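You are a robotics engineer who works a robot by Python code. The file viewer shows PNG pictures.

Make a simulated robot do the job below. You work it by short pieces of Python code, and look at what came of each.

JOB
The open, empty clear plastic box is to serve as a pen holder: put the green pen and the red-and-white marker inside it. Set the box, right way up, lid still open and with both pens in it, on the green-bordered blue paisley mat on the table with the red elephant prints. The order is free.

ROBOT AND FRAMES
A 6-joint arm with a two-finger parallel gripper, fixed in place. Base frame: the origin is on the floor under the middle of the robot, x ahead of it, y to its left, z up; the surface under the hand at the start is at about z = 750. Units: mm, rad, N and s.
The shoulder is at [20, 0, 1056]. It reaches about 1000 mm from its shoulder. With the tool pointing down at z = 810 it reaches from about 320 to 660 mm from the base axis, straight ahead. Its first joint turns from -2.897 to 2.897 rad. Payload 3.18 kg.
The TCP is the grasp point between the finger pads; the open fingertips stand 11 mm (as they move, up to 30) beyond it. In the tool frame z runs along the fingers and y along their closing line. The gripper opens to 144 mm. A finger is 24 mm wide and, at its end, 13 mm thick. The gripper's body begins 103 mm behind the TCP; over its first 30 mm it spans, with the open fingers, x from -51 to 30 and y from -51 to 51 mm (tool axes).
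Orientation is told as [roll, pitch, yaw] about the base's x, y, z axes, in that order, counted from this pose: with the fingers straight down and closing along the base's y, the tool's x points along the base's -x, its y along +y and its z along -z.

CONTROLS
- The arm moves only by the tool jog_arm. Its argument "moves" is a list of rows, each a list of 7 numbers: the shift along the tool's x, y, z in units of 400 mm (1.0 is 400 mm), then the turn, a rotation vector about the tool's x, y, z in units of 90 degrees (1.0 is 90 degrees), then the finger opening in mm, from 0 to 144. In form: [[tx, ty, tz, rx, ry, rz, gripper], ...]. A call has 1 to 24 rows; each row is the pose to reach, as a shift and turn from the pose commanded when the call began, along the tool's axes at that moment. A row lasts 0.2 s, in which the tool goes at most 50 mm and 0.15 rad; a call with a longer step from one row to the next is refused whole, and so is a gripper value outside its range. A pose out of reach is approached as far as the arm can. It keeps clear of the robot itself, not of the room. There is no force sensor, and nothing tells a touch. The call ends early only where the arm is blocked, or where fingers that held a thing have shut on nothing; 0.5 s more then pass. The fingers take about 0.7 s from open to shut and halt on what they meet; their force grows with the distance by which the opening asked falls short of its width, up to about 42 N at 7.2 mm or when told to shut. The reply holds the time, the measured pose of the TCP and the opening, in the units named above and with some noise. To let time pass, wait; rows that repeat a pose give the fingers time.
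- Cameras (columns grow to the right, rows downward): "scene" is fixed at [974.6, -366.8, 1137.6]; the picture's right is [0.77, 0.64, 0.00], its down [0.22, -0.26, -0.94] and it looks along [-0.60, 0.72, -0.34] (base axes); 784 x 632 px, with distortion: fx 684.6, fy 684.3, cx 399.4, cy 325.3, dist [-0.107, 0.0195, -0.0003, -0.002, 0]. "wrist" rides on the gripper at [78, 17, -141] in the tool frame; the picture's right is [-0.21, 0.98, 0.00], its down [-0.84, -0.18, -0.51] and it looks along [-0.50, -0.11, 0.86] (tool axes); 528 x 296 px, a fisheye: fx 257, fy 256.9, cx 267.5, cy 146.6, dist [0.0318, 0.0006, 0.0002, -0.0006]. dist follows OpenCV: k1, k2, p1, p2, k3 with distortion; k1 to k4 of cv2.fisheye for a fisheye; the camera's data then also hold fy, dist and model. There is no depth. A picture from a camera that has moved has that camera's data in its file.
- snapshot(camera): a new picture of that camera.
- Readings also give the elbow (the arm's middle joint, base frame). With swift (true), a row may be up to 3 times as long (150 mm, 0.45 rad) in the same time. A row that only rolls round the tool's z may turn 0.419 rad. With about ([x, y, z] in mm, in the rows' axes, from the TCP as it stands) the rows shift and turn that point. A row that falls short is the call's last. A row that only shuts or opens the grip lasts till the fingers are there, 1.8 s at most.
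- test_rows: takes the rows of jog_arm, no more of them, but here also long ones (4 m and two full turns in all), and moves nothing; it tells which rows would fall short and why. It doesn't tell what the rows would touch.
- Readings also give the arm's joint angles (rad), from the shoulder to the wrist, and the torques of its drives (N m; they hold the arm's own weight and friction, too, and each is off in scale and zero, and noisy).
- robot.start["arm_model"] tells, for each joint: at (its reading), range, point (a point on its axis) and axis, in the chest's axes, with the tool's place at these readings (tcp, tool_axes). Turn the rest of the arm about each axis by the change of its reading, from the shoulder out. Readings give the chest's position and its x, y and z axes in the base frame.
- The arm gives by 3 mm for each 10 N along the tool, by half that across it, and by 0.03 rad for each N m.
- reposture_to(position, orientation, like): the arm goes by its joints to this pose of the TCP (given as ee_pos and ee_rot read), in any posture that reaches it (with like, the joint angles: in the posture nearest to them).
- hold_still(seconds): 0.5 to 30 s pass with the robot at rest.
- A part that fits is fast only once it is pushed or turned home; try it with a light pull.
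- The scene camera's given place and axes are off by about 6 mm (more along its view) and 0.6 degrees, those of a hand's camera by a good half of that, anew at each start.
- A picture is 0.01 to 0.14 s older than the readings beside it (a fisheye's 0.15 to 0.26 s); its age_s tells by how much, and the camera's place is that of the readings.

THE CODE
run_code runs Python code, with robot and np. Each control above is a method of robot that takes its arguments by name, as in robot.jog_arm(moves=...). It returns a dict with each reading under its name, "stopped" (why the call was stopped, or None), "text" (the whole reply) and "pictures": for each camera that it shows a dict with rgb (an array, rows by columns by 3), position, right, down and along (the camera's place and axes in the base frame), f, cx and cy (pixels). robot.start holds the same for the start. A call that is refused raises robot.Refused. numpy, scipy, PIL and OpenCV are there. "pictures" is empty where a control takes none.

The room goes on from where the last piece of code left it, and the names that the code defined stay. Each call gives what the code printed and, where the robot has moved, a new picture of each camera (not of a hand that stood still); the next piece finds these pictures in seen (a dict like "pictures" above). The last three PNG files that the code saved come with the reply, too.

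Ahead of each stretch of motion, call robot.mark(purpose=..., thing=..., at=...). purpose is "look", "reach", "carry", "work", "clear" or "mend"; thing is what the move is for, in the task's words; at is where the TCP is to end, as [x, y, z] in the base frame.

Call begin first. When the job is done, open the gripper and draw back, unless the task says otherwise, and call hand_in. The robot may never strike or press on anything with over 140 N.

Request:
begin()

```text
The code runs in /workdir/runs/start0.
t: 0.0
ee_pos: [330.5, 136.9, 1021.4]
ee_rot: [0.0, 0.001, 0.001]
gripper_width: 143.6
joint angles: [-0.412, 0.012, 0.0, 2.171, 0.0, 0.958, 0.414]
joint torques: [-0.2, -7.84, 0.01, -5.57, -0.02, -0.01, 0.13]
elbow: [58.0, 16.3, 1450.0]
chest position: [0.2, -1.3, 1056.3]
chest axes: [[1.0, -0.0002, 0.0], [0.0002, 1.0, 0.0], [0.0, 0.0, 1.0]]
at 0 s; pictures: scene, wrist
```

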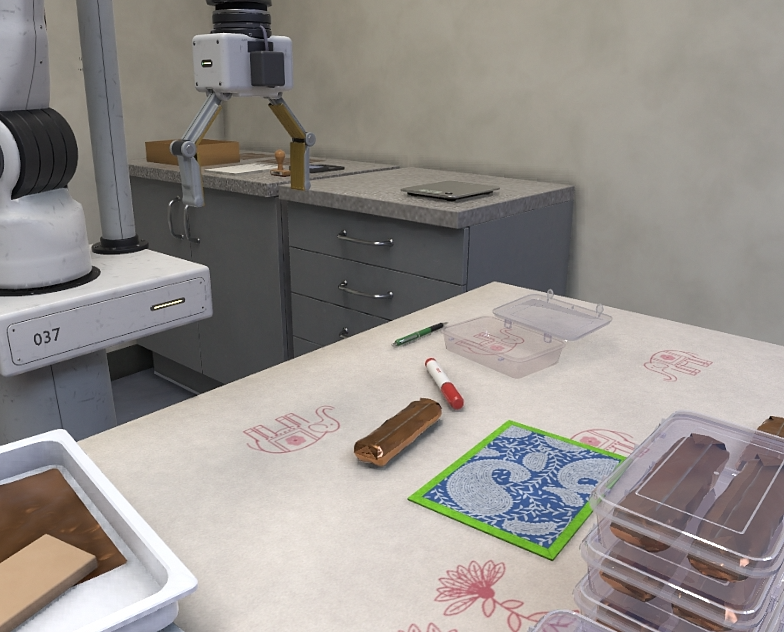

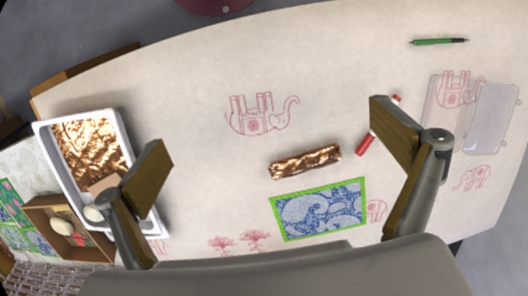

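```python
import cv2, json
from PIL import Image
s=robot.start
print(s.keys())
for k,v in s.items():
    if k not in('pictures',): print(k,v)
for c,p in s['pictures'].items():
    print(c,{k:v for k,v in p.items() if k!='rgb'})
def crop(p,x0,y0,x1,y1,sc,name):
    im=Image.fromarray(p['rgb'] if isinstance(p,dict) else p).crop((x0,y0,x1,y1)).resize((int((x1-x0)*sc),int((y1-y0)*sc)),Image.BICUBIC); im.save(name)
crop(s['pictures']['scene'],380,270,640,430,5,'a.png')
crop(s['pictures']['wrist'],340,20,528,200,6,'b.png')
```

```text
dict_keys(['stopped', 'text', 't', 'ee_pos', 'ee_rot', 'gripper_width', 'joint angles', 'joint torques', 'elbow', 'chest position', 'chest axes', 'pictures', 'arm_model'])
stopped None
text t: 0.0
ee_pos: [330.5, 136.9, 1021.4]
ee_rot: [0.0, 0.001, 0.001]
gripper_width: 143.6
joint angles: [-0.412, 0.012, 0.0, 2.171, 0.0, 0.958, 0.414]
joint torques: [-0.2, -7.84, 0.01, -5.57, -0.02, -0.01, 0.13]
elbow: [58.0, 16.3, 1450.0]
chest position: [0.2, -1.3, 1056.3]
chest axes: [[1.0, -0.0002, 0.0], [0.0002, 1.0, 0.0], [0.0, 0.0, 1.0]]
t 0.0
ee_pos [330.5, 136.9, 1021.4]
ee_rot [0.0, 0.001, 0.001]
gripper_width 143.6
joint angles [-0.412, 0.012, 0.0, 2.171, 0.0, 0.958, 0.414]
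joint torques [-0.2, -7.84, 0.01, -5.57, -0.02, -0.01, 0.13]
elbow [58.0, 16.3, 1450.0]
chest position [0.2, -1.3, 1056.3]
chest axes [[1.0, -0.0002, 0.0], [0.0002, 1.0, 0.0], [0.0, 0.0, 1.0]]
arm_model {'at': [-0.4126, 0.01222, 0.0, 2.17084, -0.00017, 0.95801, 0.41294], 'range': [[-2.86234, 2.86234], [-1.46608, 2.05949], [0.0, 0.0], [0.03491, 2.56563], [-2.86234, 2.86234], [-2.00713, 0.95993], [-3.00197, 3.00197]], 'point': [[20.0, 0.0, -168.4], [20.0, 0.0, 0.0], [21.3, 0.6, 118.0], [59.5, 17.3, 393.0], [160.3, 61.4, 362.4], [331.9, 136.5, 230.9], [331.9, 136.6, 160.9]], 'axis': [[0.0, 0.0, -1.0], [-0.401, 0.9161, 0.0], [0.0, 0.0, 0.0], [-0.401, 0.9161, 0.0], [0.7496, 0.3282, -0.5748], [-0.4011, 0.916, -0.0001], [0.0005, 0.0001, -1.0]], 'slides': [False, False, False, False, False, False, False], 'tcp': [332.0, 136.6, -35.1], 'tool_axes': [[-1.0, 0.0003, -0.0005], [0.0003, 1.0, 0.0001], [0.0005, 0.0001, -1.0]]}
scene {'position': array([ 974.6, -366.8, 1137.6]), 'right': array([0.7705, 0.6375, 0.    ]), 'down': array([ 0.2185, -0.2641, -0.9394]), 'along': array([-0.5989,  0.7238, -0.3427]), 'f': 684.6, 'cx': 399.4, 'cy': 325.3, 'fy': 684.3, 'dist': array([-0.107 ,  0.0195, -0.0003, -0.002 ,  0.    ]), 'model': 'radial', 'age_s': 0.036}
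wrist {'position': array([ 253.9,  154.7, 1163.2]), 'right': array([2.084e-01, 9.780e-01, 4.000e-04]), 'down': array([ 0.8429, -0.1799,  0.507 ]), 'along': array([ 0.4959, -0.1053, -0.8619]), 'f': 257.0, 'cx': 267.5, 'cy': 146.6, 'fy': 256.9, 'dist': array([ 0.0318,  0.0006,  0.0002, -0.0006]), 'model': 'fisheye', 'age_s': 0.152}
at 0 s; pictures: a.png, b.png
```

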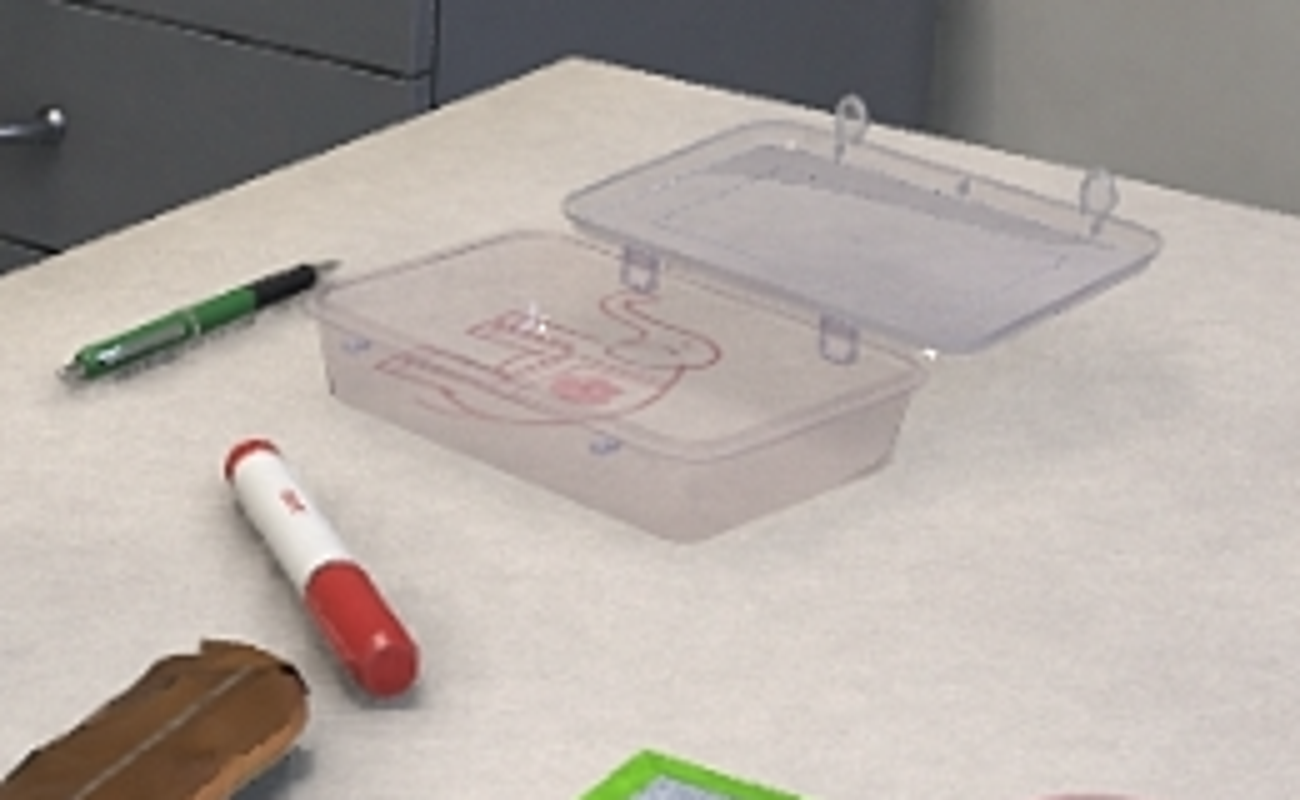

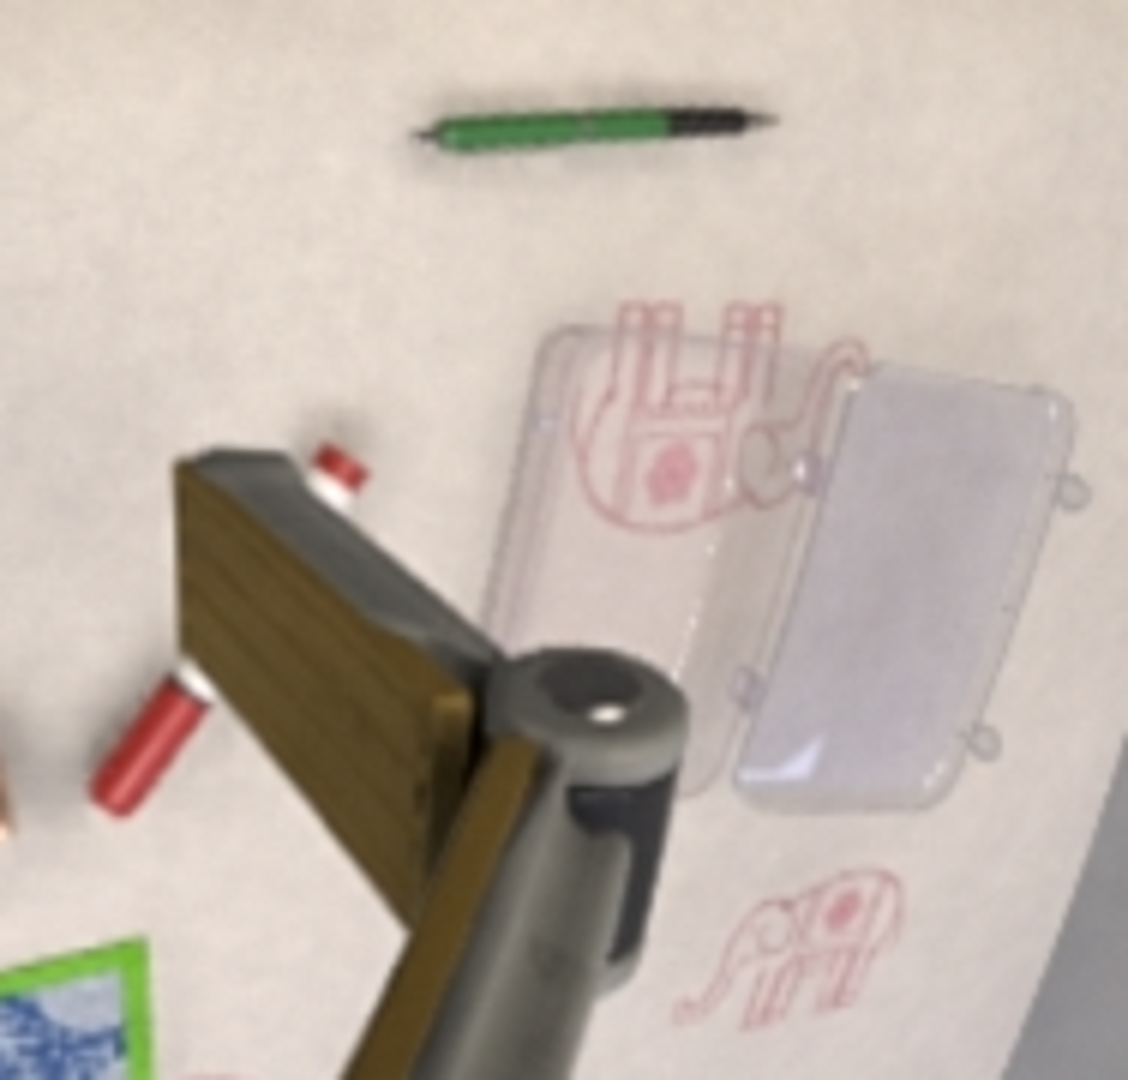

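```python
from scipy.spatial.transform import Rotation as Rot
np.set_printoptions(precision=1,suppress=True)
def KD(p): return np.array([[p['f'],0,p['cx']],[0,p['fy'],p['cy']],[0,0,1.]]),np.array(p['dist'],float)
def ray(p,u,v):
    K,D=KD(p); pt=np.array([[[u,v]]],float)
    n=(cv2.fisheye.undistortPoints(pt,K,D) if p['model']=='fisheye' else cv2.undistortPoints(pt,K,D))[0,0]
    d=n[0]*p['right']+n[1]*p['down']+p['along']; return np.array(p['position'],float),d/np.linalg.norm(d)
def onz(p,u,v,z):
    o,d=ray(p,u,v); return o+d*(z-o[2])/d[2]
def proj(p,P):
    P=np.atleast_2d(np.array(P,float)); K,D=KD(p)
    C=(P-p['position'])@np.array([p['right'],p['down'],p['along']]).T
    if p['model']=='fisheye': return cv2.fisheye.projectPoints(C[None],np.zeros(3),np.zeros(3),K,D)[0].reshape(-1,2)
    return cv2.projectPoints(C,np.zeros(3),np.zeros(3),K,D)[0].reshape(-1,2)
def tri(*obs):
    A=np.zeros((3,3));b=np.zeros(3);rs=[]
    for p,u,v in obs:
        o,d=ray(p,u,v);M=np.eye(3)-np.outer(d,d);A+=M;b+=M@o;rs.append((o,M))
    X=np.linalg.solve(A,b); return X,[round(float(np.linalg.norm(M@(X-o))),1) for o,M in rs]
S0=s['pictures']['scene'];W0=s['pictures']['wrist']
def sa(x,y): return (S0,380+x/5-.5,270+y/5-.5)
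def wb(x,y): return (W0,340+x/6-.5,20+y/6-.5)
pairs={'pen click':(sa(58,376),wb(412,135)),'pen tip':(sa(343,262),wb(778,119)),'marker end':(sa(248,455),wb(345,455)),'marker cap':(sa(390,668),wb(108,805)),
'hinge1':(sa(641,268),wb(806,470)),'hinge2':(sa(839,338),wb(745,690)),'loop1':(sa(851,115),wb(1073,492)),'loop2':(sa(1098,190),wb(985,742)),'eleph flower':(sa(585,388),wb(672,474))}
for k,(a,b) in pairs.items(): print(k,*tri(a,b),onz(*a,755),onz(*b,755))
crop(S0,390,400,660,580,5,'a.png')
crop(W0,250,130,400,250,8,'b.png')
```

```text
pen click [339.4 381.7 748.1] [0.8, 0.8] [350.9 367.2 755. ] [338.5 378.7 755. ]
pen tip [343.7 524.7 746.3] [0.2, 0.2] [357.6 505.3 755. ] [341.7 516.8 755. ]
marker end [432.9 354.3 755.3] [0.2, 0.2] [432.4 355.1 755. ] [432.8 354.2 755. ]
marker cap [540.9 272.5 754. ] [0.9, 0.9] [542.1 269.4 755. ] [540.9 272.9 755. ]
hinge1 [456.6 529.4 768.8] [0.2, 0.2] [437.  563.4 755. ] [463.6 542.3 755. ]
hinge2 [536.2 514.  770. ] [1.0, 1.0] [518.9 547.4 755. ] [548.  528.9 755. ]
loop1 [467.8 646.5 794.7] [0.6, 0.6] [409.7 762.  755. ] [491.4 700.5 755. ]
loop2 [566.7 627.6 794.4] [1.0, 1.0] [520.6 738.5 755. ] [601.3 679.9 755. ]
eleph flower [462.8 489.5 742.3] [0.7, 0.7] [479.5 460.6 755. ] [457.  480.2 755. ]
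at 0 s; pictures: a.png, b.png
```

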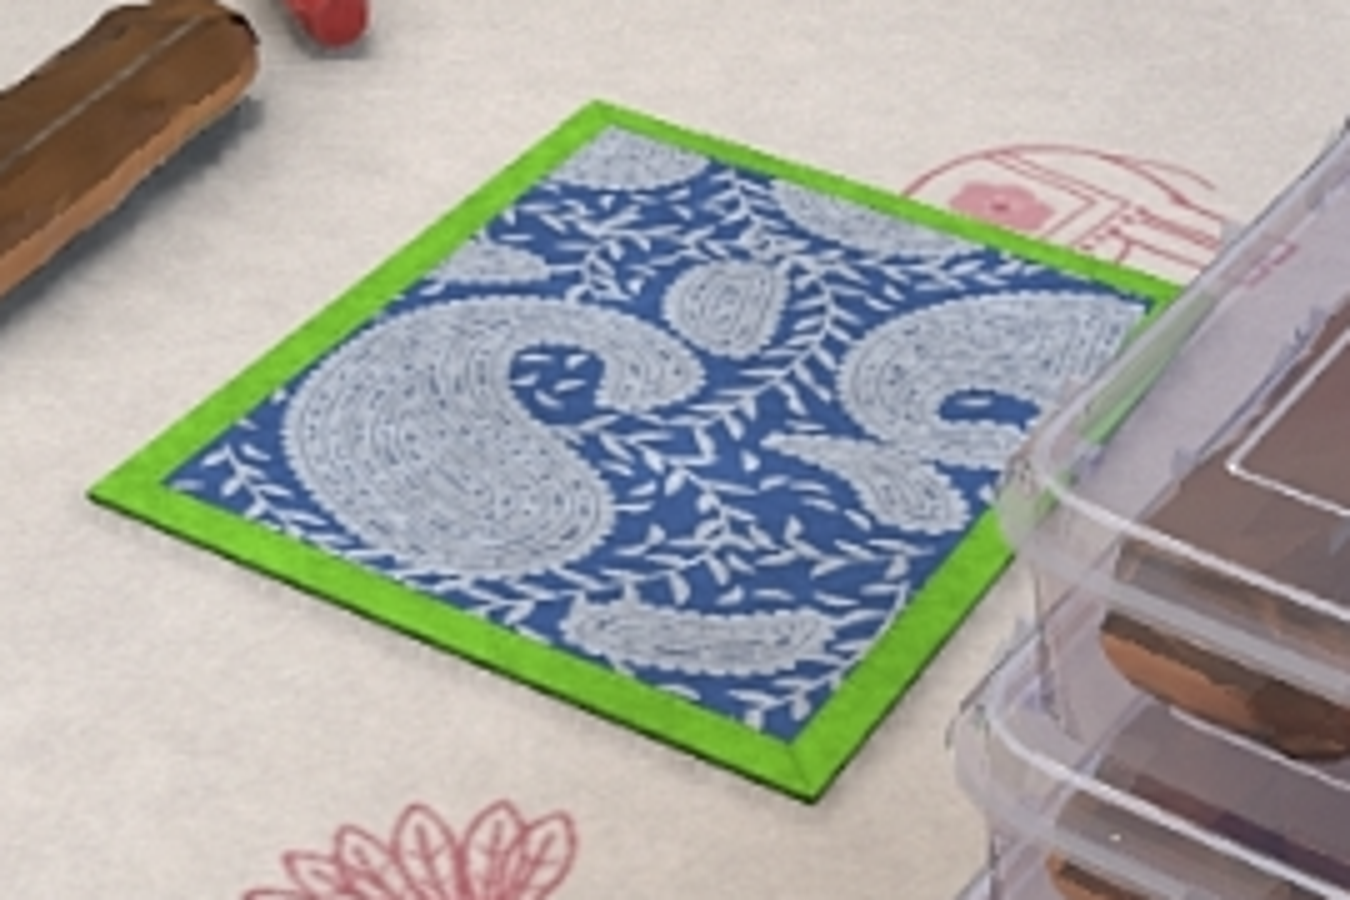

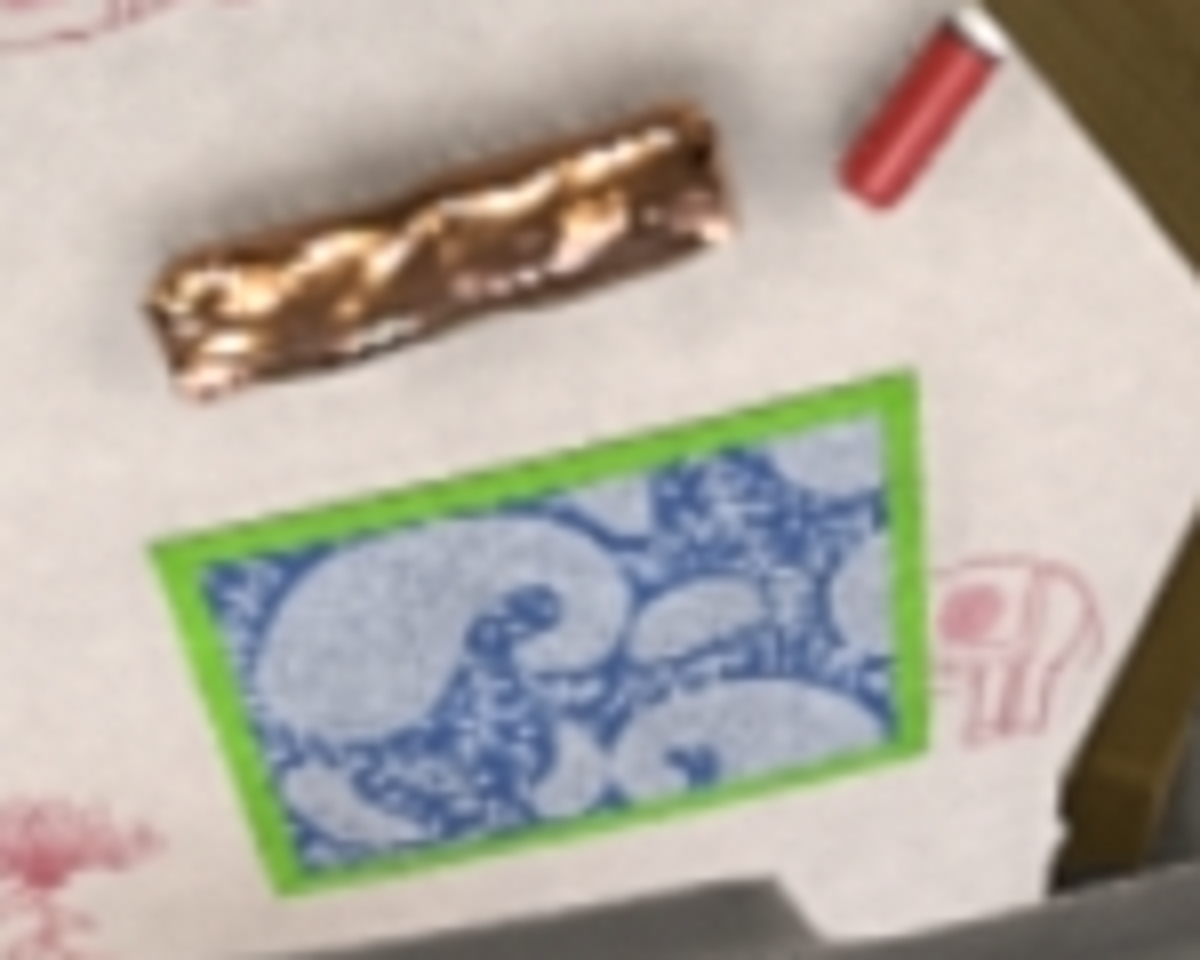

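```python
def sa2(x,y): return (S0,390+x/5-.5,400+y/5-.5)
def wb2(x,y): return (W0,250+x/8-.5,130+y/8-.5)
pairs2={'m1':(sa2(87,494),wb2(147,545)),'m2':(sa2(597,99),wb2(916,368)),'m4':(sa2(814,797),wb2(282,897)),'fl':(sa2(1001,206),wb2(972,612)),
'i1':(sa2(163,488),wb2(201,567)),'i2':(sa2(615,125),wb2(881,413)),'i3':(sa2(1157,297),wb2(896,738)),'i4':(sa2(789,742),wb2(305,871))}
for k,(a,b) in pairs2.items(): print(k,*tri(a,b),onz(*a,750),onz(*b,750))
print('m3',onz(*wb2(928,752),748))
for z in (743,750):
  print(z)
  for k,q in dict(bl=(331,395),bn=(685,545),br=(890,462)).items(): print(k,onz(*sa(*q),z))
for z in (775,780,785):
  print(z)
  for k,q in dict(tl=(303,303),tn=(690,460),tr=(930,375),tf=(520,229),ll=(562,208),ln=(955,353),lr=(1163,243),lf=(775,120)).items(): print(k,onz(*sa(*q),z))
  for k,q in dict(tl=(545,335),tside=(478,640),tr=(715,785),ll=(865,372),ln=(738,800),lr=(945,795),lf=(1068,400)).items(): print('  w',k,onz(*wb(*q),z))
crop(S0,500,380,784,632,4,'a.png')
crop(W0,0,0,528,296,2.5,'b.png')
```

```text
m1 [616.9  77.9 748.2] [0.5, 0.5] [618.5  75.3 750. ] [615.8  78.6 750. ]
m2 [605.9 288.9 745.9] [0.5, 0.5] [609.8 281.2 750. ] [603. 288. 750.]
m4 [773.1  87.5 748.1] [1.7, 1.7] [773.7  83.1 750. ] [772.8  88.8 750. ]
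fl [704.8 308.2 743.5] [1.6, 1.6] [709.2 294.4 750. ] [699.7 307.2 750. ]
i1 [627.3  90.  748.1] [1.2, 1.2] [628.7  86.3 750. ] [626.7  91.2 750. ]
i2 [617.5 278.3 747.3] [0.8, 0.8] [620.  272.6 750. ] [616.  278.2 750. ]
i3 [751.8 285.4 746.7] [0.8, 0.8] [753.7 278.6 750. ] [748.8 285.  750. ]
i4 [762.3  97.1 748.3] [1.0, 1.0] [763.   93.7 750. ] [761.4  97.9 750. ]
m3 [761.3 296.4 748. ]
743
bl [406.5 431.7 743. ]
bn [548.4 404.  743. ]
br [565.4 493.9 743. ]
750
bl [416.5 417.5 750. ]
bn [556.  390.3 750. ]
br [572.7 478.6 750. ]
775
tl [402.1 422.  775. ]
tn [555.5 390.7 775. ]
tr [577.6 489.7 775. ]
tf [415.5 521.8 775. ]
ll [414.7 548.4 775. ]
ln [575.3 510.5 775. ]
lr [583.5 643.6 775. ]
lf [421.1 679.9 775. ]
  w tl [396.3 411.8 775. ]
  w tside [493.  393.7 775. ]
  w tr [571.5 504.9 775. ]
  w ll [421.7 545.8 775. ]
  w ln [581.  518.1 775. ]
  w lr [605.5 637.3 775. ]
  w lf [442.2 659.9 775. ]
780
tl [410.  411.1 780. ]
tn [561.3 380.3 780. ]
tr [583.1 477.9 780. ]
tf [423.2 509.6 780. ]
ll [422.4 535.8 780. ]
ln [580.8 498.4 780. ]
lr [588.9 629.6 780. ]
lf [428.7 665.5 780. ]
  w tl [394.5 408.5 780. ]
  w tside [490.  390.6 780. ]
  w tr [567.5 500.4 780. ]
  w ll [419.5 540.8 780. ]
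  w ln [576.7 513.4 780. ]
  w lr [601.  631.1 780. ]
  w lf [439.8 653.4 780. ]
785
tl [417.9 400.3 785. ]
tn [567.1 369.9 785. ]
tr [588.6 466.1 785. ]
tf [430.9 497.3 785. ]
ll [430.1 523.2 785. ]
ln [586.3 486.3 785. ]
lr [594.3 615.7 785. ]
lf [436.3 651.1 785. ]
  w tl [392.6 405.2 785. ]
  w tside [486.9 387.5 785. ]
  w tr [563.4 495.8 785. ]
  w ll [417.3 535.7 785. ]
  w ln [572.5 508.7 785. ]
  w lr [596.5 624.8 785. ]
  w lf [437.3 646.9 785. ]
at 0 s; pictures: a.png, b.png
```

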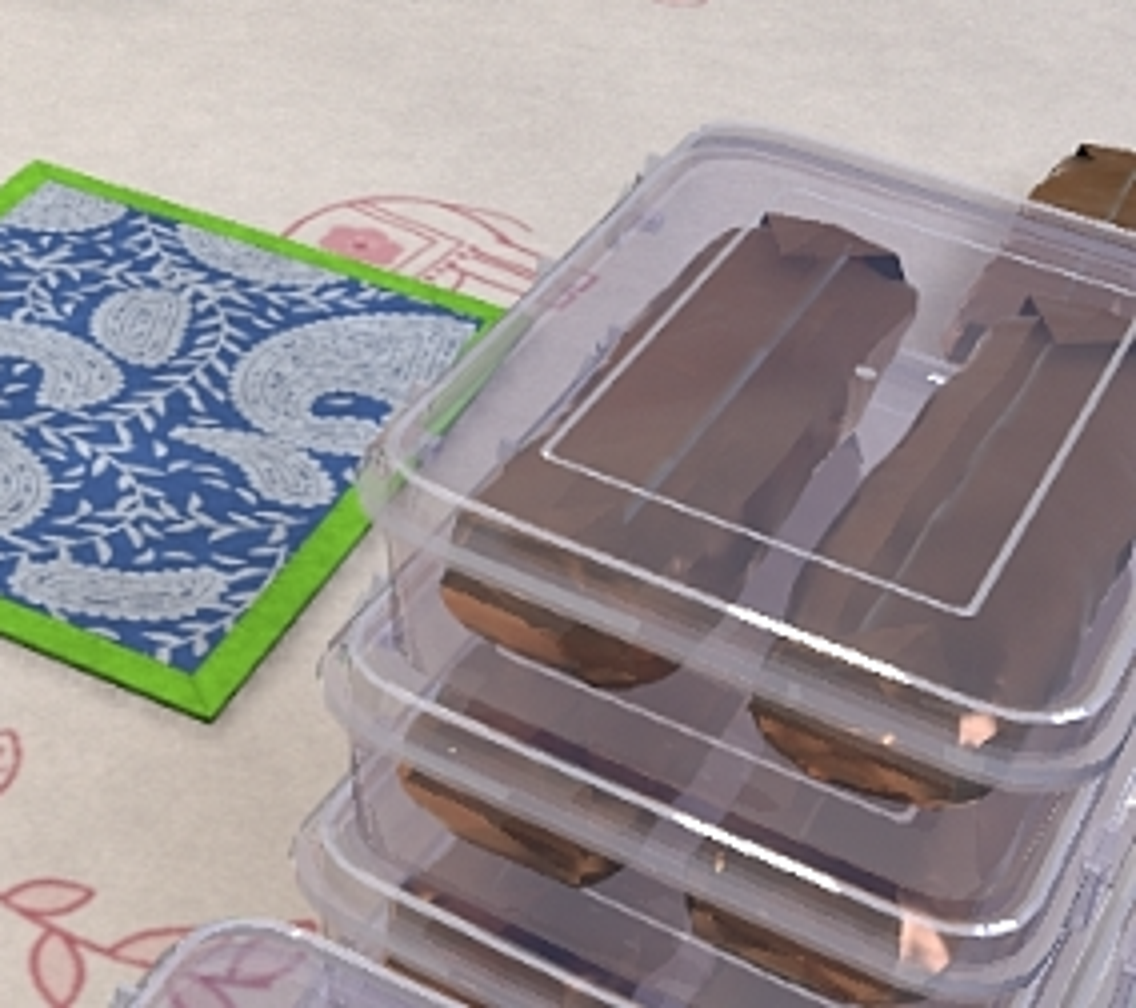

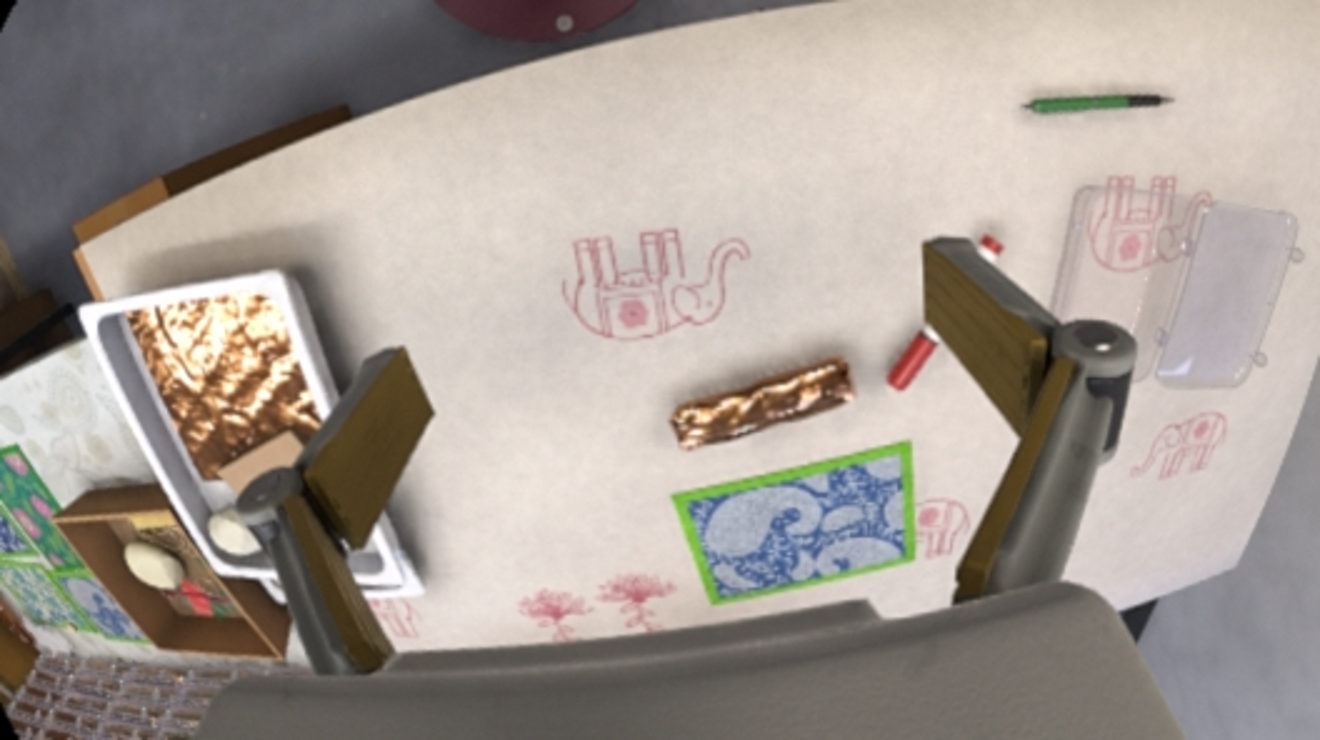

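```python
def sa3(x,y): return (S0,500+x/4-.5,380+y/4-.5)
for z in (850,870,890,910):
    a,b,c=[onz(*sa3(*q),z) for q in ((352,468),(712,112),(1100,745))]
    print(z,a,b,c,np.linalg.norm(a-b),np.linalg.norm(a-c))
print('eclair2',onz(*sa3(1090,150),772),onz(*sa3(950,340),760))
print('eclair1',onz(S0,428,399,772),onz(S0,442,404,772),onz(S0,383,466,748),tri((S0,441,405),wb2(735,235)))
R0=np.diag([-1.,1,-1])
def Rrpy(r): return Rot.from_euler('xyz',r).as_matrix()@R0
def Ry(yaw,tilt=0,tdir=0):
    # yaw deg; fingers lean by tilt deg so that they point toward azimuth tdir
    ax=np.array([np.sin(np.radians(tdir)),-np.cos(np.radians(tdir)),0])
    return Rot.from_rotvec(ax*np.radians(tilt)).as_matrix()@Rrpy([0,0,np.radians(yaw)])
cmd={'p':np.array(s['ee_pos'],float),'R':Rrpy([0,0,0]),'g':144.}
def torow(p,R,g):
    d=cmd['R'].T@(np.array(p,float)-cmd['p']); rv=Rot.from_matrix(cmd['R'].T@R).as_rotvec()
    return [*map(float,d/400),*map(float,rv/(np.pi/2)),float(g)]
def test(ps): return robot.test_rows(moves=[torow(*q) for q in ps])['text']
print(Ry(0,10,0)[:,2]*100)
print(test([([487,313,860],Ry(-37),60),([487,313,780],Ry(-37),60),([487,313,850],Ry(-37),60),([490,470,850],Ry(-11),60),([490,470,783],Ry(-11),60),([490,470,860],Ry(-11),60),([341,453,860],Ry(88),60),([341,453,778],Ry(88),60),([477,400,860],Ry(-11,8,79),60),([477,400,790],Ry(-11,8,79),60),([477,400,870],Ry(-11,8,79),60),([630,184,870],Ry(-87,8,3),60),([630,184,790],Ry(-87,8,3),60)]))
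```

```text
850 [812.4  46.  850. ] [816.3 233.6 850. ] [943.8  47.6 850. ] 187.6099129215239 131.40265811114287
870 [823.7  17.3 870. ] [827.4 191.8 870. ] [946.   18.8 870. ] 174.56332648748187 122.26478202552791
890 [835.  -11.4 890. ] [838.4 150.1 890. ] [948.1 -10.  890. ] 161.51674005343983 113.12690593991304
910 [846.3 -40.1 910. ] [849.4 108.3 910. ] [950.3 -38.8 910. ] 148.47015361939788 103.98902985429808
eclair2 [872.1 442.2 772. ] [863.1 327.6 760. ]
eclair1 [527.5 227.7 772. ] [548.5 227.5 772. ] [559.2 107.9 748. ] (array([539.6, 237.9, 763.8]), [0.0, 0.0])
[ 17.4   0.  -98.5]
would fall short: row 4, 5, 6, 7 (row 4: joint 5 at its end (1 is at the shoulder); short by 49.0 mm and 0.14 rad; another posture of the arm reaches the last pose)
at 0 s; pictures: scene, wrist
```

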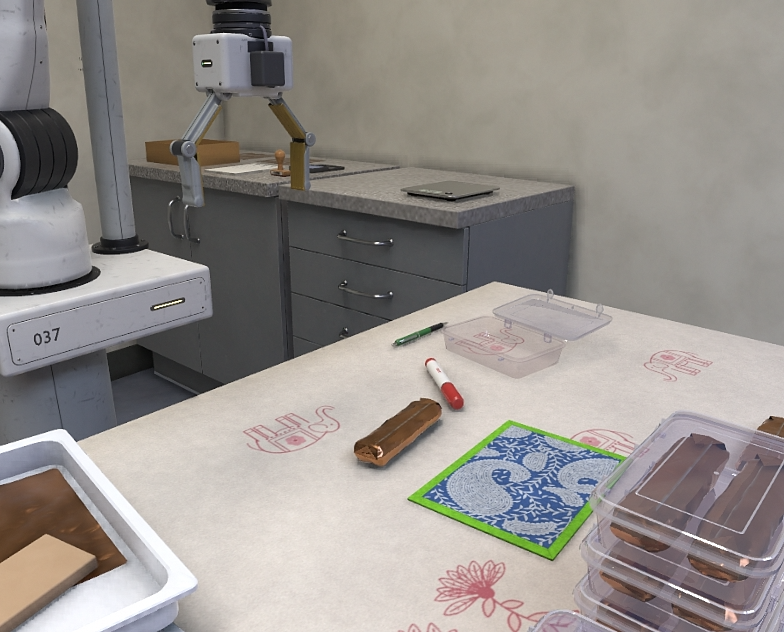

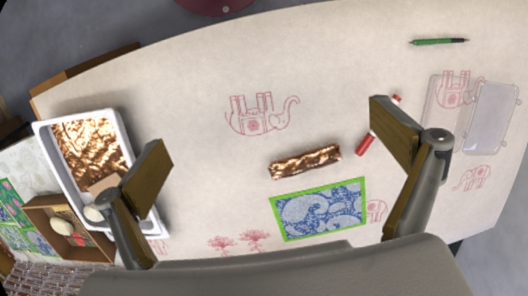

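```python
from scipy.optimize import least_squares
AM=s['arm_model']; CH=np.array(s['chest position'])
def fk(q):
    p=np.array(AM['tcp']);R=np.array(AM['tool_axes']).T
    for i in range(6,-1,-1):
        a=np.array(AM['axis'][i])
        if not a.any(): continue
        Q=Rot.from_rotvec(a/np.linalg.norm(a)*(q[i]-AM['at'][i])).as_matrix();c=np.array(AM['point'][i])
        p=c+Q@(p-c);R=Q@R
    return p+CH,R
def ik(p,R,q0=None):
    p=np.array(p,float)
    if q0 is None:
        az=np.arctan2(p[1],p[0]-20); yaw=np.arctan2(-R[1,0],-R[0,0]); q0=[-az,.8,0,1.4,0,.9,az-yaw]
    def f(q):
        P,Q=fk(q); return np.r_[P-p,300*Rot.from_matrix(R.T@Q).as_rotvec(),q[2]]
    r=least_squares(f,q0); return r.x,np.abs(r.fun).max()
for r in (500,550,580,620,660,680,720):
    out=[]
    for z in (778,800,830,860,900,950):
        for t in range(0,50):
            q,e=ik([r*.707,r*.707,z],Ry(45,t,45))
            if q[5]<.95 and e<.5: break
        out.append(t)
    print(r,out)
crop(S0,340,380,460,480,10,'a.png')
crop(S0,430,280,630,390,7,'b.png')
```

```text
500 [0, 0, 0, 0, 0, 0]
550 [0, 0, 0, 0, 0, 1]
580 [0, 0, 0, 0, 0, 4]
620 [0, 0, 0, 0, 3, 6]
660 [0, 0, 2, 3, 6, 10]
680 [1, 2, 4, 5, 8, 11]
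720 [5, 6, 8, 9, 11, 15]
at 0 s; pictures: a.png, b.png
```

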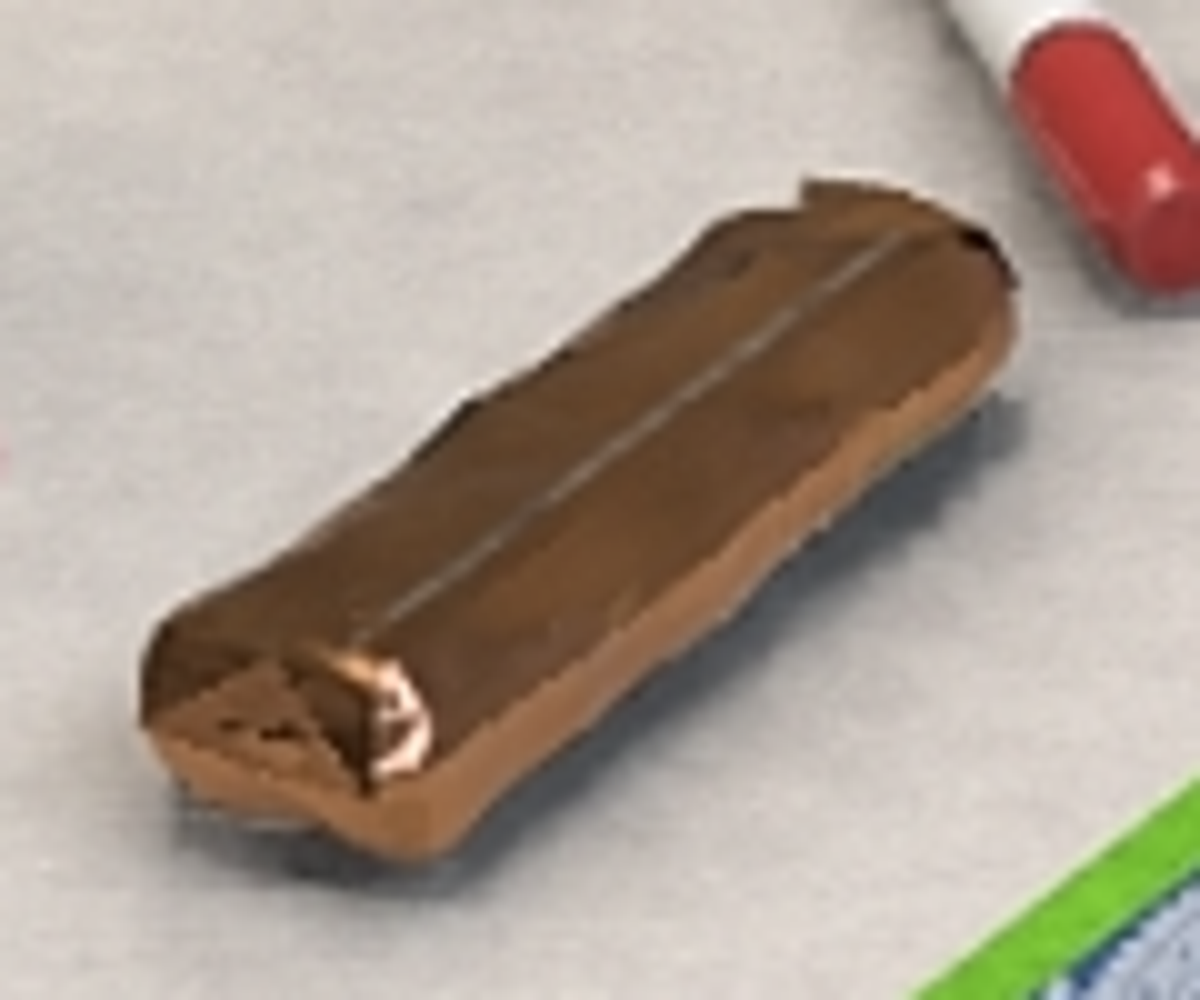

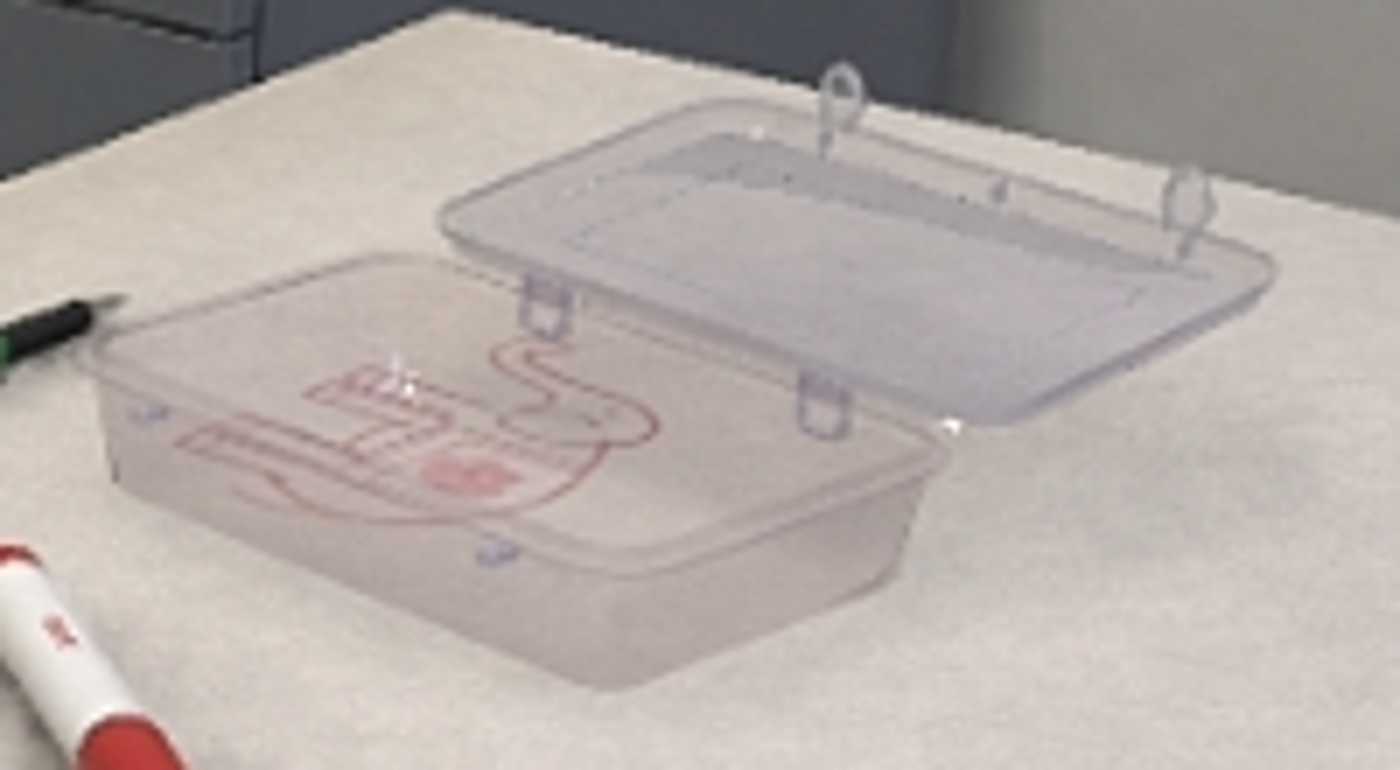

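```python
from scipy.spatial.transform import Slerp
from scipy.ndimage import gaussian_filter1d
def plan(wps,v=42,w=0.13,blend=25,minrows=3):
    # wps: [(p,R,g)]; smooth, eased path through them
    P=[cmd['p']]+[np.array(a[0],float) for a in wps];Rs=[cmd['R']]+[a[1] for a in wps];G=[cmd['g']]+[a[2] for a in wps]
    L=[0]
    for i in range(len(wps)):
        L.append(L[-1]+max(np.linalg.norm(P[i+1]-P[i])/v,Rot.from_matrix(Rs[i].T@Rs[i+1]).magnitude()/w,1e-3))
    u=np.linspace(0,L[-1],600)
    rv=(Rot.from_matrix(Rs[0]).inv()*Slerp(L,Rot.from_matrix(np.array(Rs)))(np.clip(u,0,L[-1]))).as_rotvec()
    X=np.c_[np.array([np.interp(u,L,np.array(P)[:,k]) for k in range(3)]).T,rv,np.interp(u,L,G)]
    if len(wps)>1:
        sg=blend/v/L[-1]*600/2
        Xp=np.r_[2*X[0]-X[:0:-1],X,2*X[-1]-X[-2::-1]]; X=gaussian_filter1d(Xp,sg,axis=0)[599:1199]
    n=minrows
    while True:
        sp=np.minimum(1,np.minimum(np.arange(n)+1,n-np.arange(n))/2.5)
        if L[-1]*sp.max()/sp.sum()<=1: break
        n+=1
    t=np.cumsum(sp)/sp.sum()*L[-1]
    Y=np.array([np.interp(t,u,X[:,k]) for k in range(7)]).T
    return [(y[:3],Rs[0]@Rot.from_rotvec(y[3:6]).as_matrix(),float(np.clip(y[6],0,144))) for y in Y]
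def check(ps):
    q=None;o=[]
    for p,R,g in ps:
        q,e=ik(p,R,q);o.append(round(q[5],2))
    return len(ps),[float(x) for x in o],np.round(q,2).tolist()
def run(ps):
    global last
    for i in range(0,len(ps),24):
        c=ps[i:i+24]
        last=robot.jog_arm(moves=[torow(*q) for q in c])
        cmd.update(p=np.array(c[-1][0],float),R=c[-1][1],g=c[-1][2])
        if last['stopped']: print('STOPPED',last['stopped']);break
    print(last['text']);print('cmd',cmd['p'],'roterr',np.round(Rot.from_matrix(Rrpy(last['ee_rot'])@cmd['R'].T).as_rotvec()*1000))
    return last
ps=plan([([470,300,905],Ry(-34),70),([487,313,865],Ry(-37),60)])
print(check(ps),test(ps))
robot.mark(purpose='reach',thing='red-and-white marker',at=[487,313,780])
run(ps);
```

```text
(9, [0.94, 0.91, 0.88, 0.86, 0.86, 0.86, 0.87, 0.85, 0.84], [-0.59, 0.72, 0.0, 1.59, -0.0, 0.84, 1.24]) every row is in reach
t: 2.5
ee_pos: [487.9, 312.1, 864.0]
ee_rot: [0.003, -0.003, -0.649]
gripper_width: 60.5
joint angles: [-0.59, 0.717, 0.0, 1.588, -0.003, 0.834, 1.239]
joint torques: [0.15, -18.88, 0.02, -4.85, 0.03, -0.09, 0.17]
elbow: [258.9, 157.8, 1327.7]
joints allow a turn about the tool's z of: [1.745, -4.189]
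chest position: [0.2, -1.3, 1056.3]
chest axes: [[1.0, 0.0, 0.0], [0.0, 1.0, 0.0], [0.0, 0.0, 1.0]]
cmd [487. 313. 865.] roterr [ 1. -4. -3.]
at 2 s; pictures: scene, wrist
```

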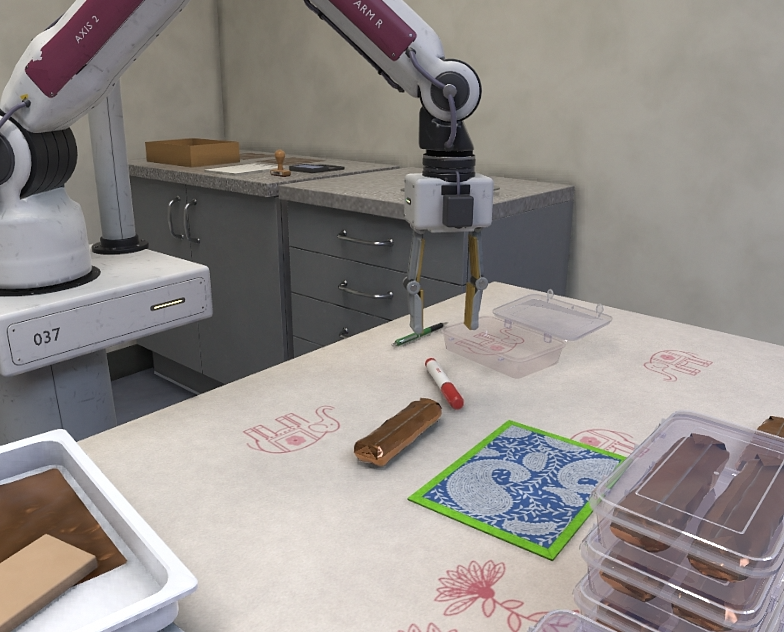

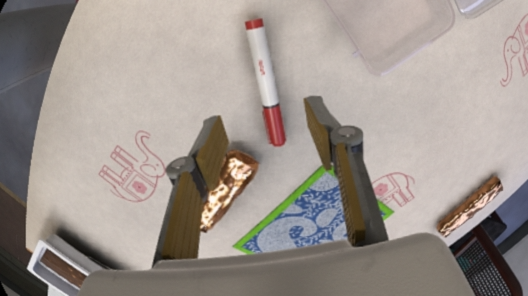

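```python
def snap(c,n=4):
    L=[robot.snapshot(camera=c)['pictures'][c] for _ in range(n)]
    p=dict(L[-1]); p['rgb']=np.mean([l['rgb'].astype(float) for l in L],0).round().astype(np.uint8)
    for k in('position','right','down','along'): p[k]=np.mean([l[k] for l in L],0)
    return p
W1=snap('wrist');S1=snap('scene')
print({k:v for k,v in W1.items() if k!='rgb'})
crop(W1,200,0,528,160,4.5,'a.png')
crop(W1,80,110,440,270,4.3,'b.png')
crop(S1,220,300,520,480,5,'c.png')
```

```text
{'position': array([ 435.1,  373.8, 1007.3]), 'right': array([0.8, 0.7, 0. ]), 'down': array([ 0.6, -0.7,  0.5]), 'along': array([ 0.3, -0.4, -0.9]), 'f': 257.0, 'cx': 267.5, 'cy': 146.6, 'fy': 256.9, 'dist': array([ 0.,  0.,  0., -0.]), 'model': 'fisheye', 'age_s': 0.172}
at 2 s; pictures: a.png, b.png, c.png
```

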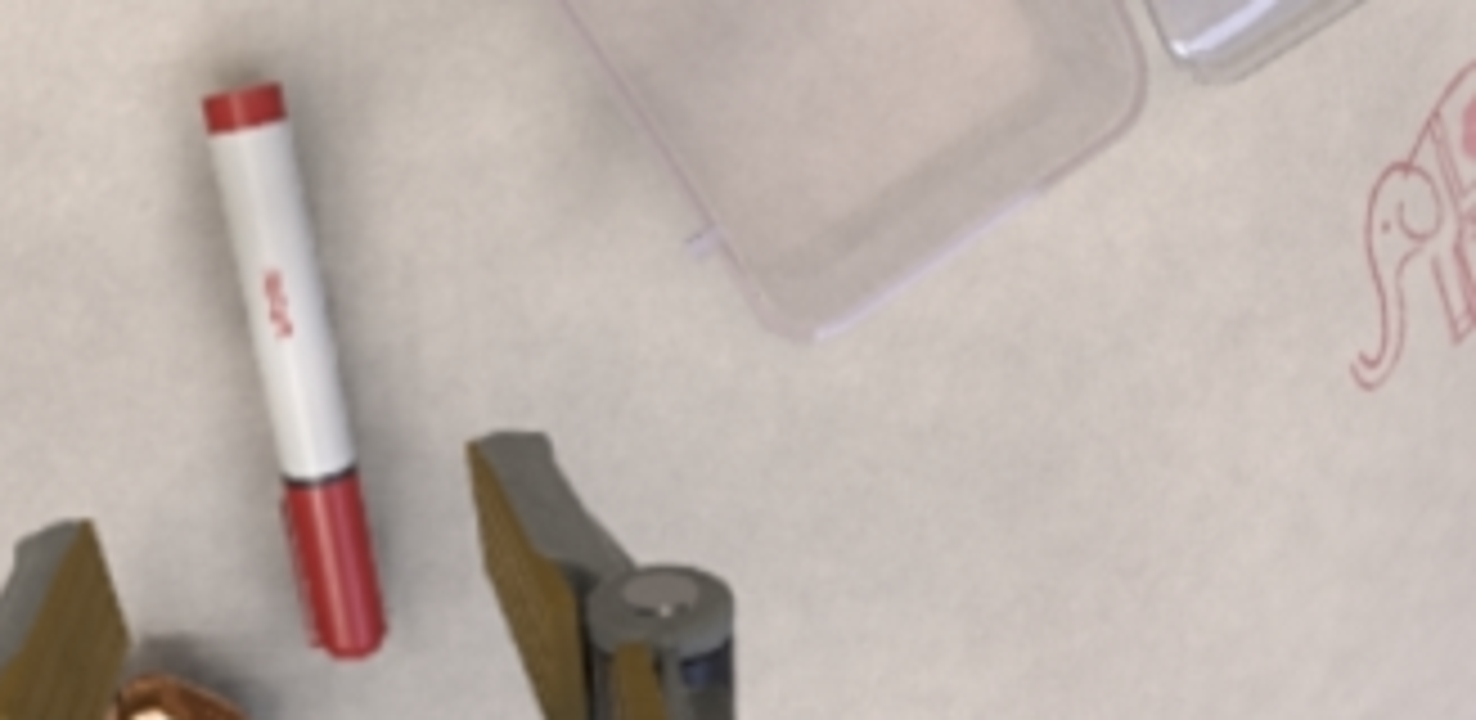

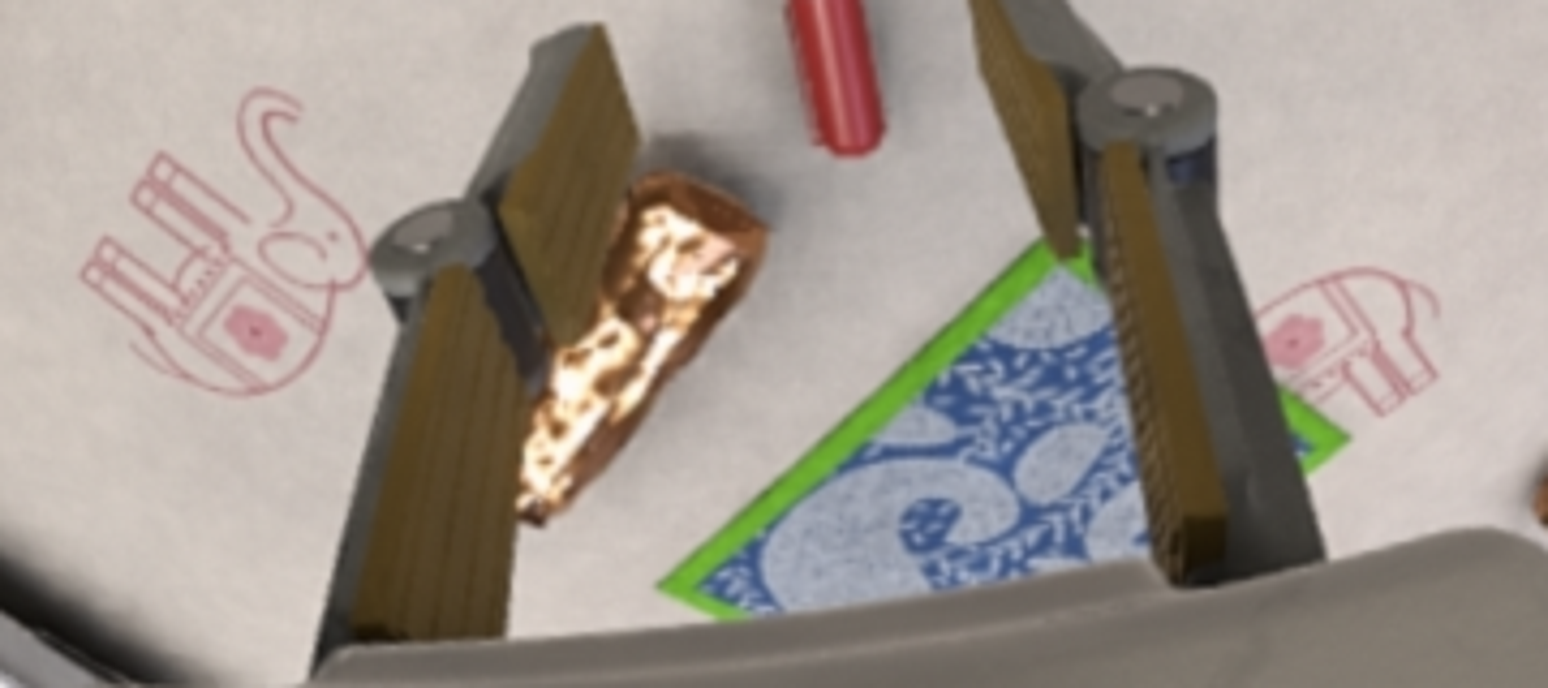

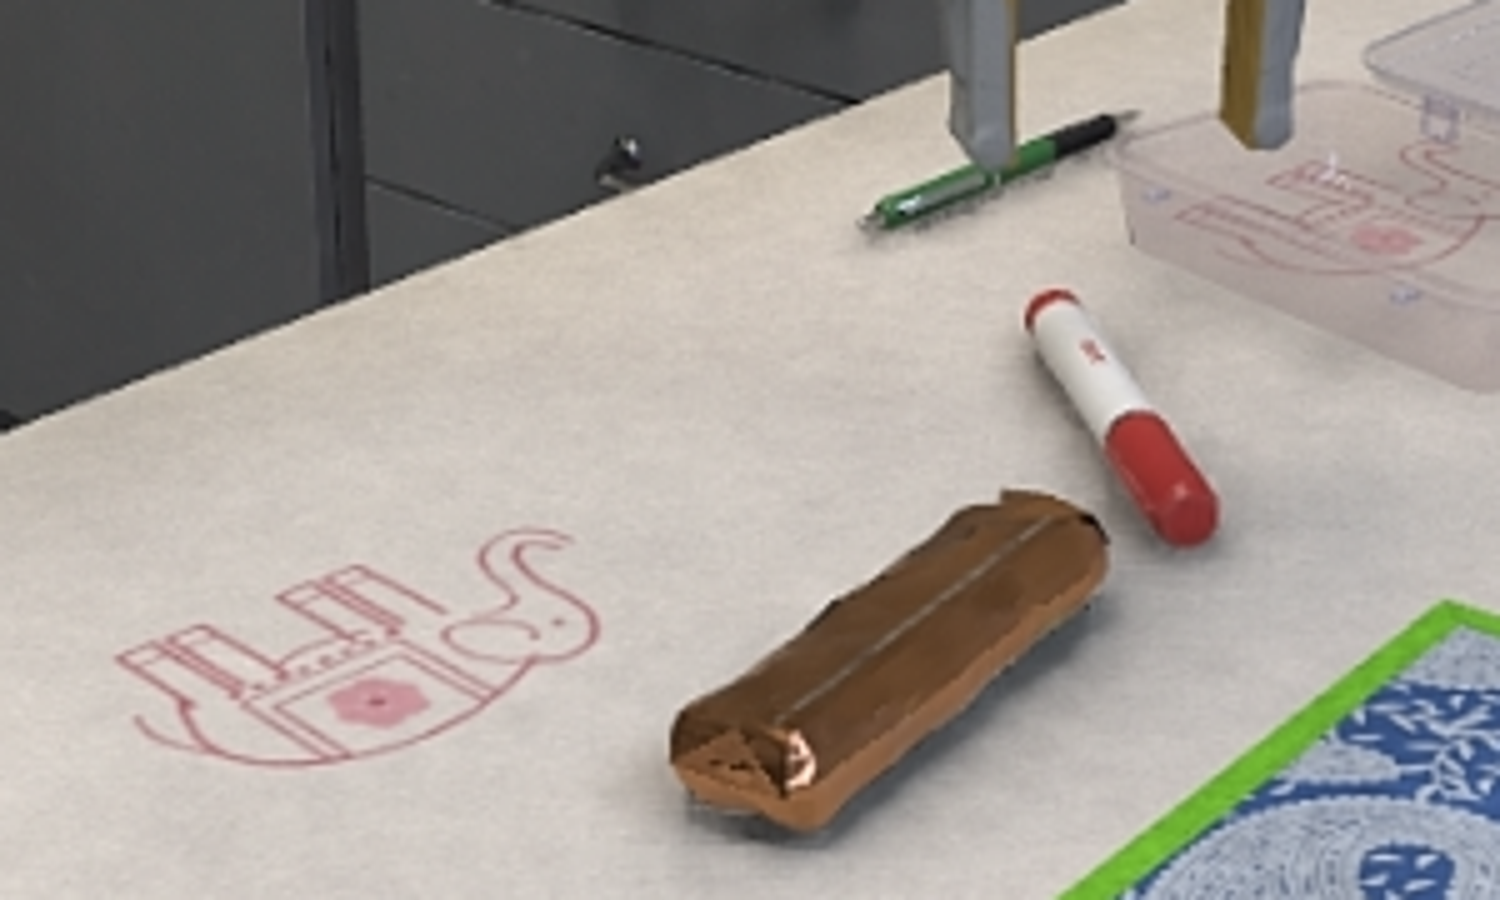

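```python
def ortho(p,x0,x1,y0,y1,z,res=1.):
    xs=np.arange(x0,x1,res);ys=np.arange(y0,y1,res)
    X,Y=np.meshgrid(xs,ys,indexing='ij')
    uv=proj(p,np.c_[X.ravel(),Y.ravel(),np.full(X.size,z)]).astype(np.float32).reshape(*X.shape,2)
    return cv2.remap(p['rgb'],uv[...,0],uv[...,1],cv2.INTER_CUBIC)
Image.fromarray(np.hstack([ortho(p,300,850,0,700,748,1.2) for p in (S0,W0,W1)])).save('a.png')
crop(S0,170,130,330,220,8,'b.png')
crop(S1,400,290,490,345,14,'c.png')
```

```text
at 2 s; pictures: a.png, b.png, c.png
```

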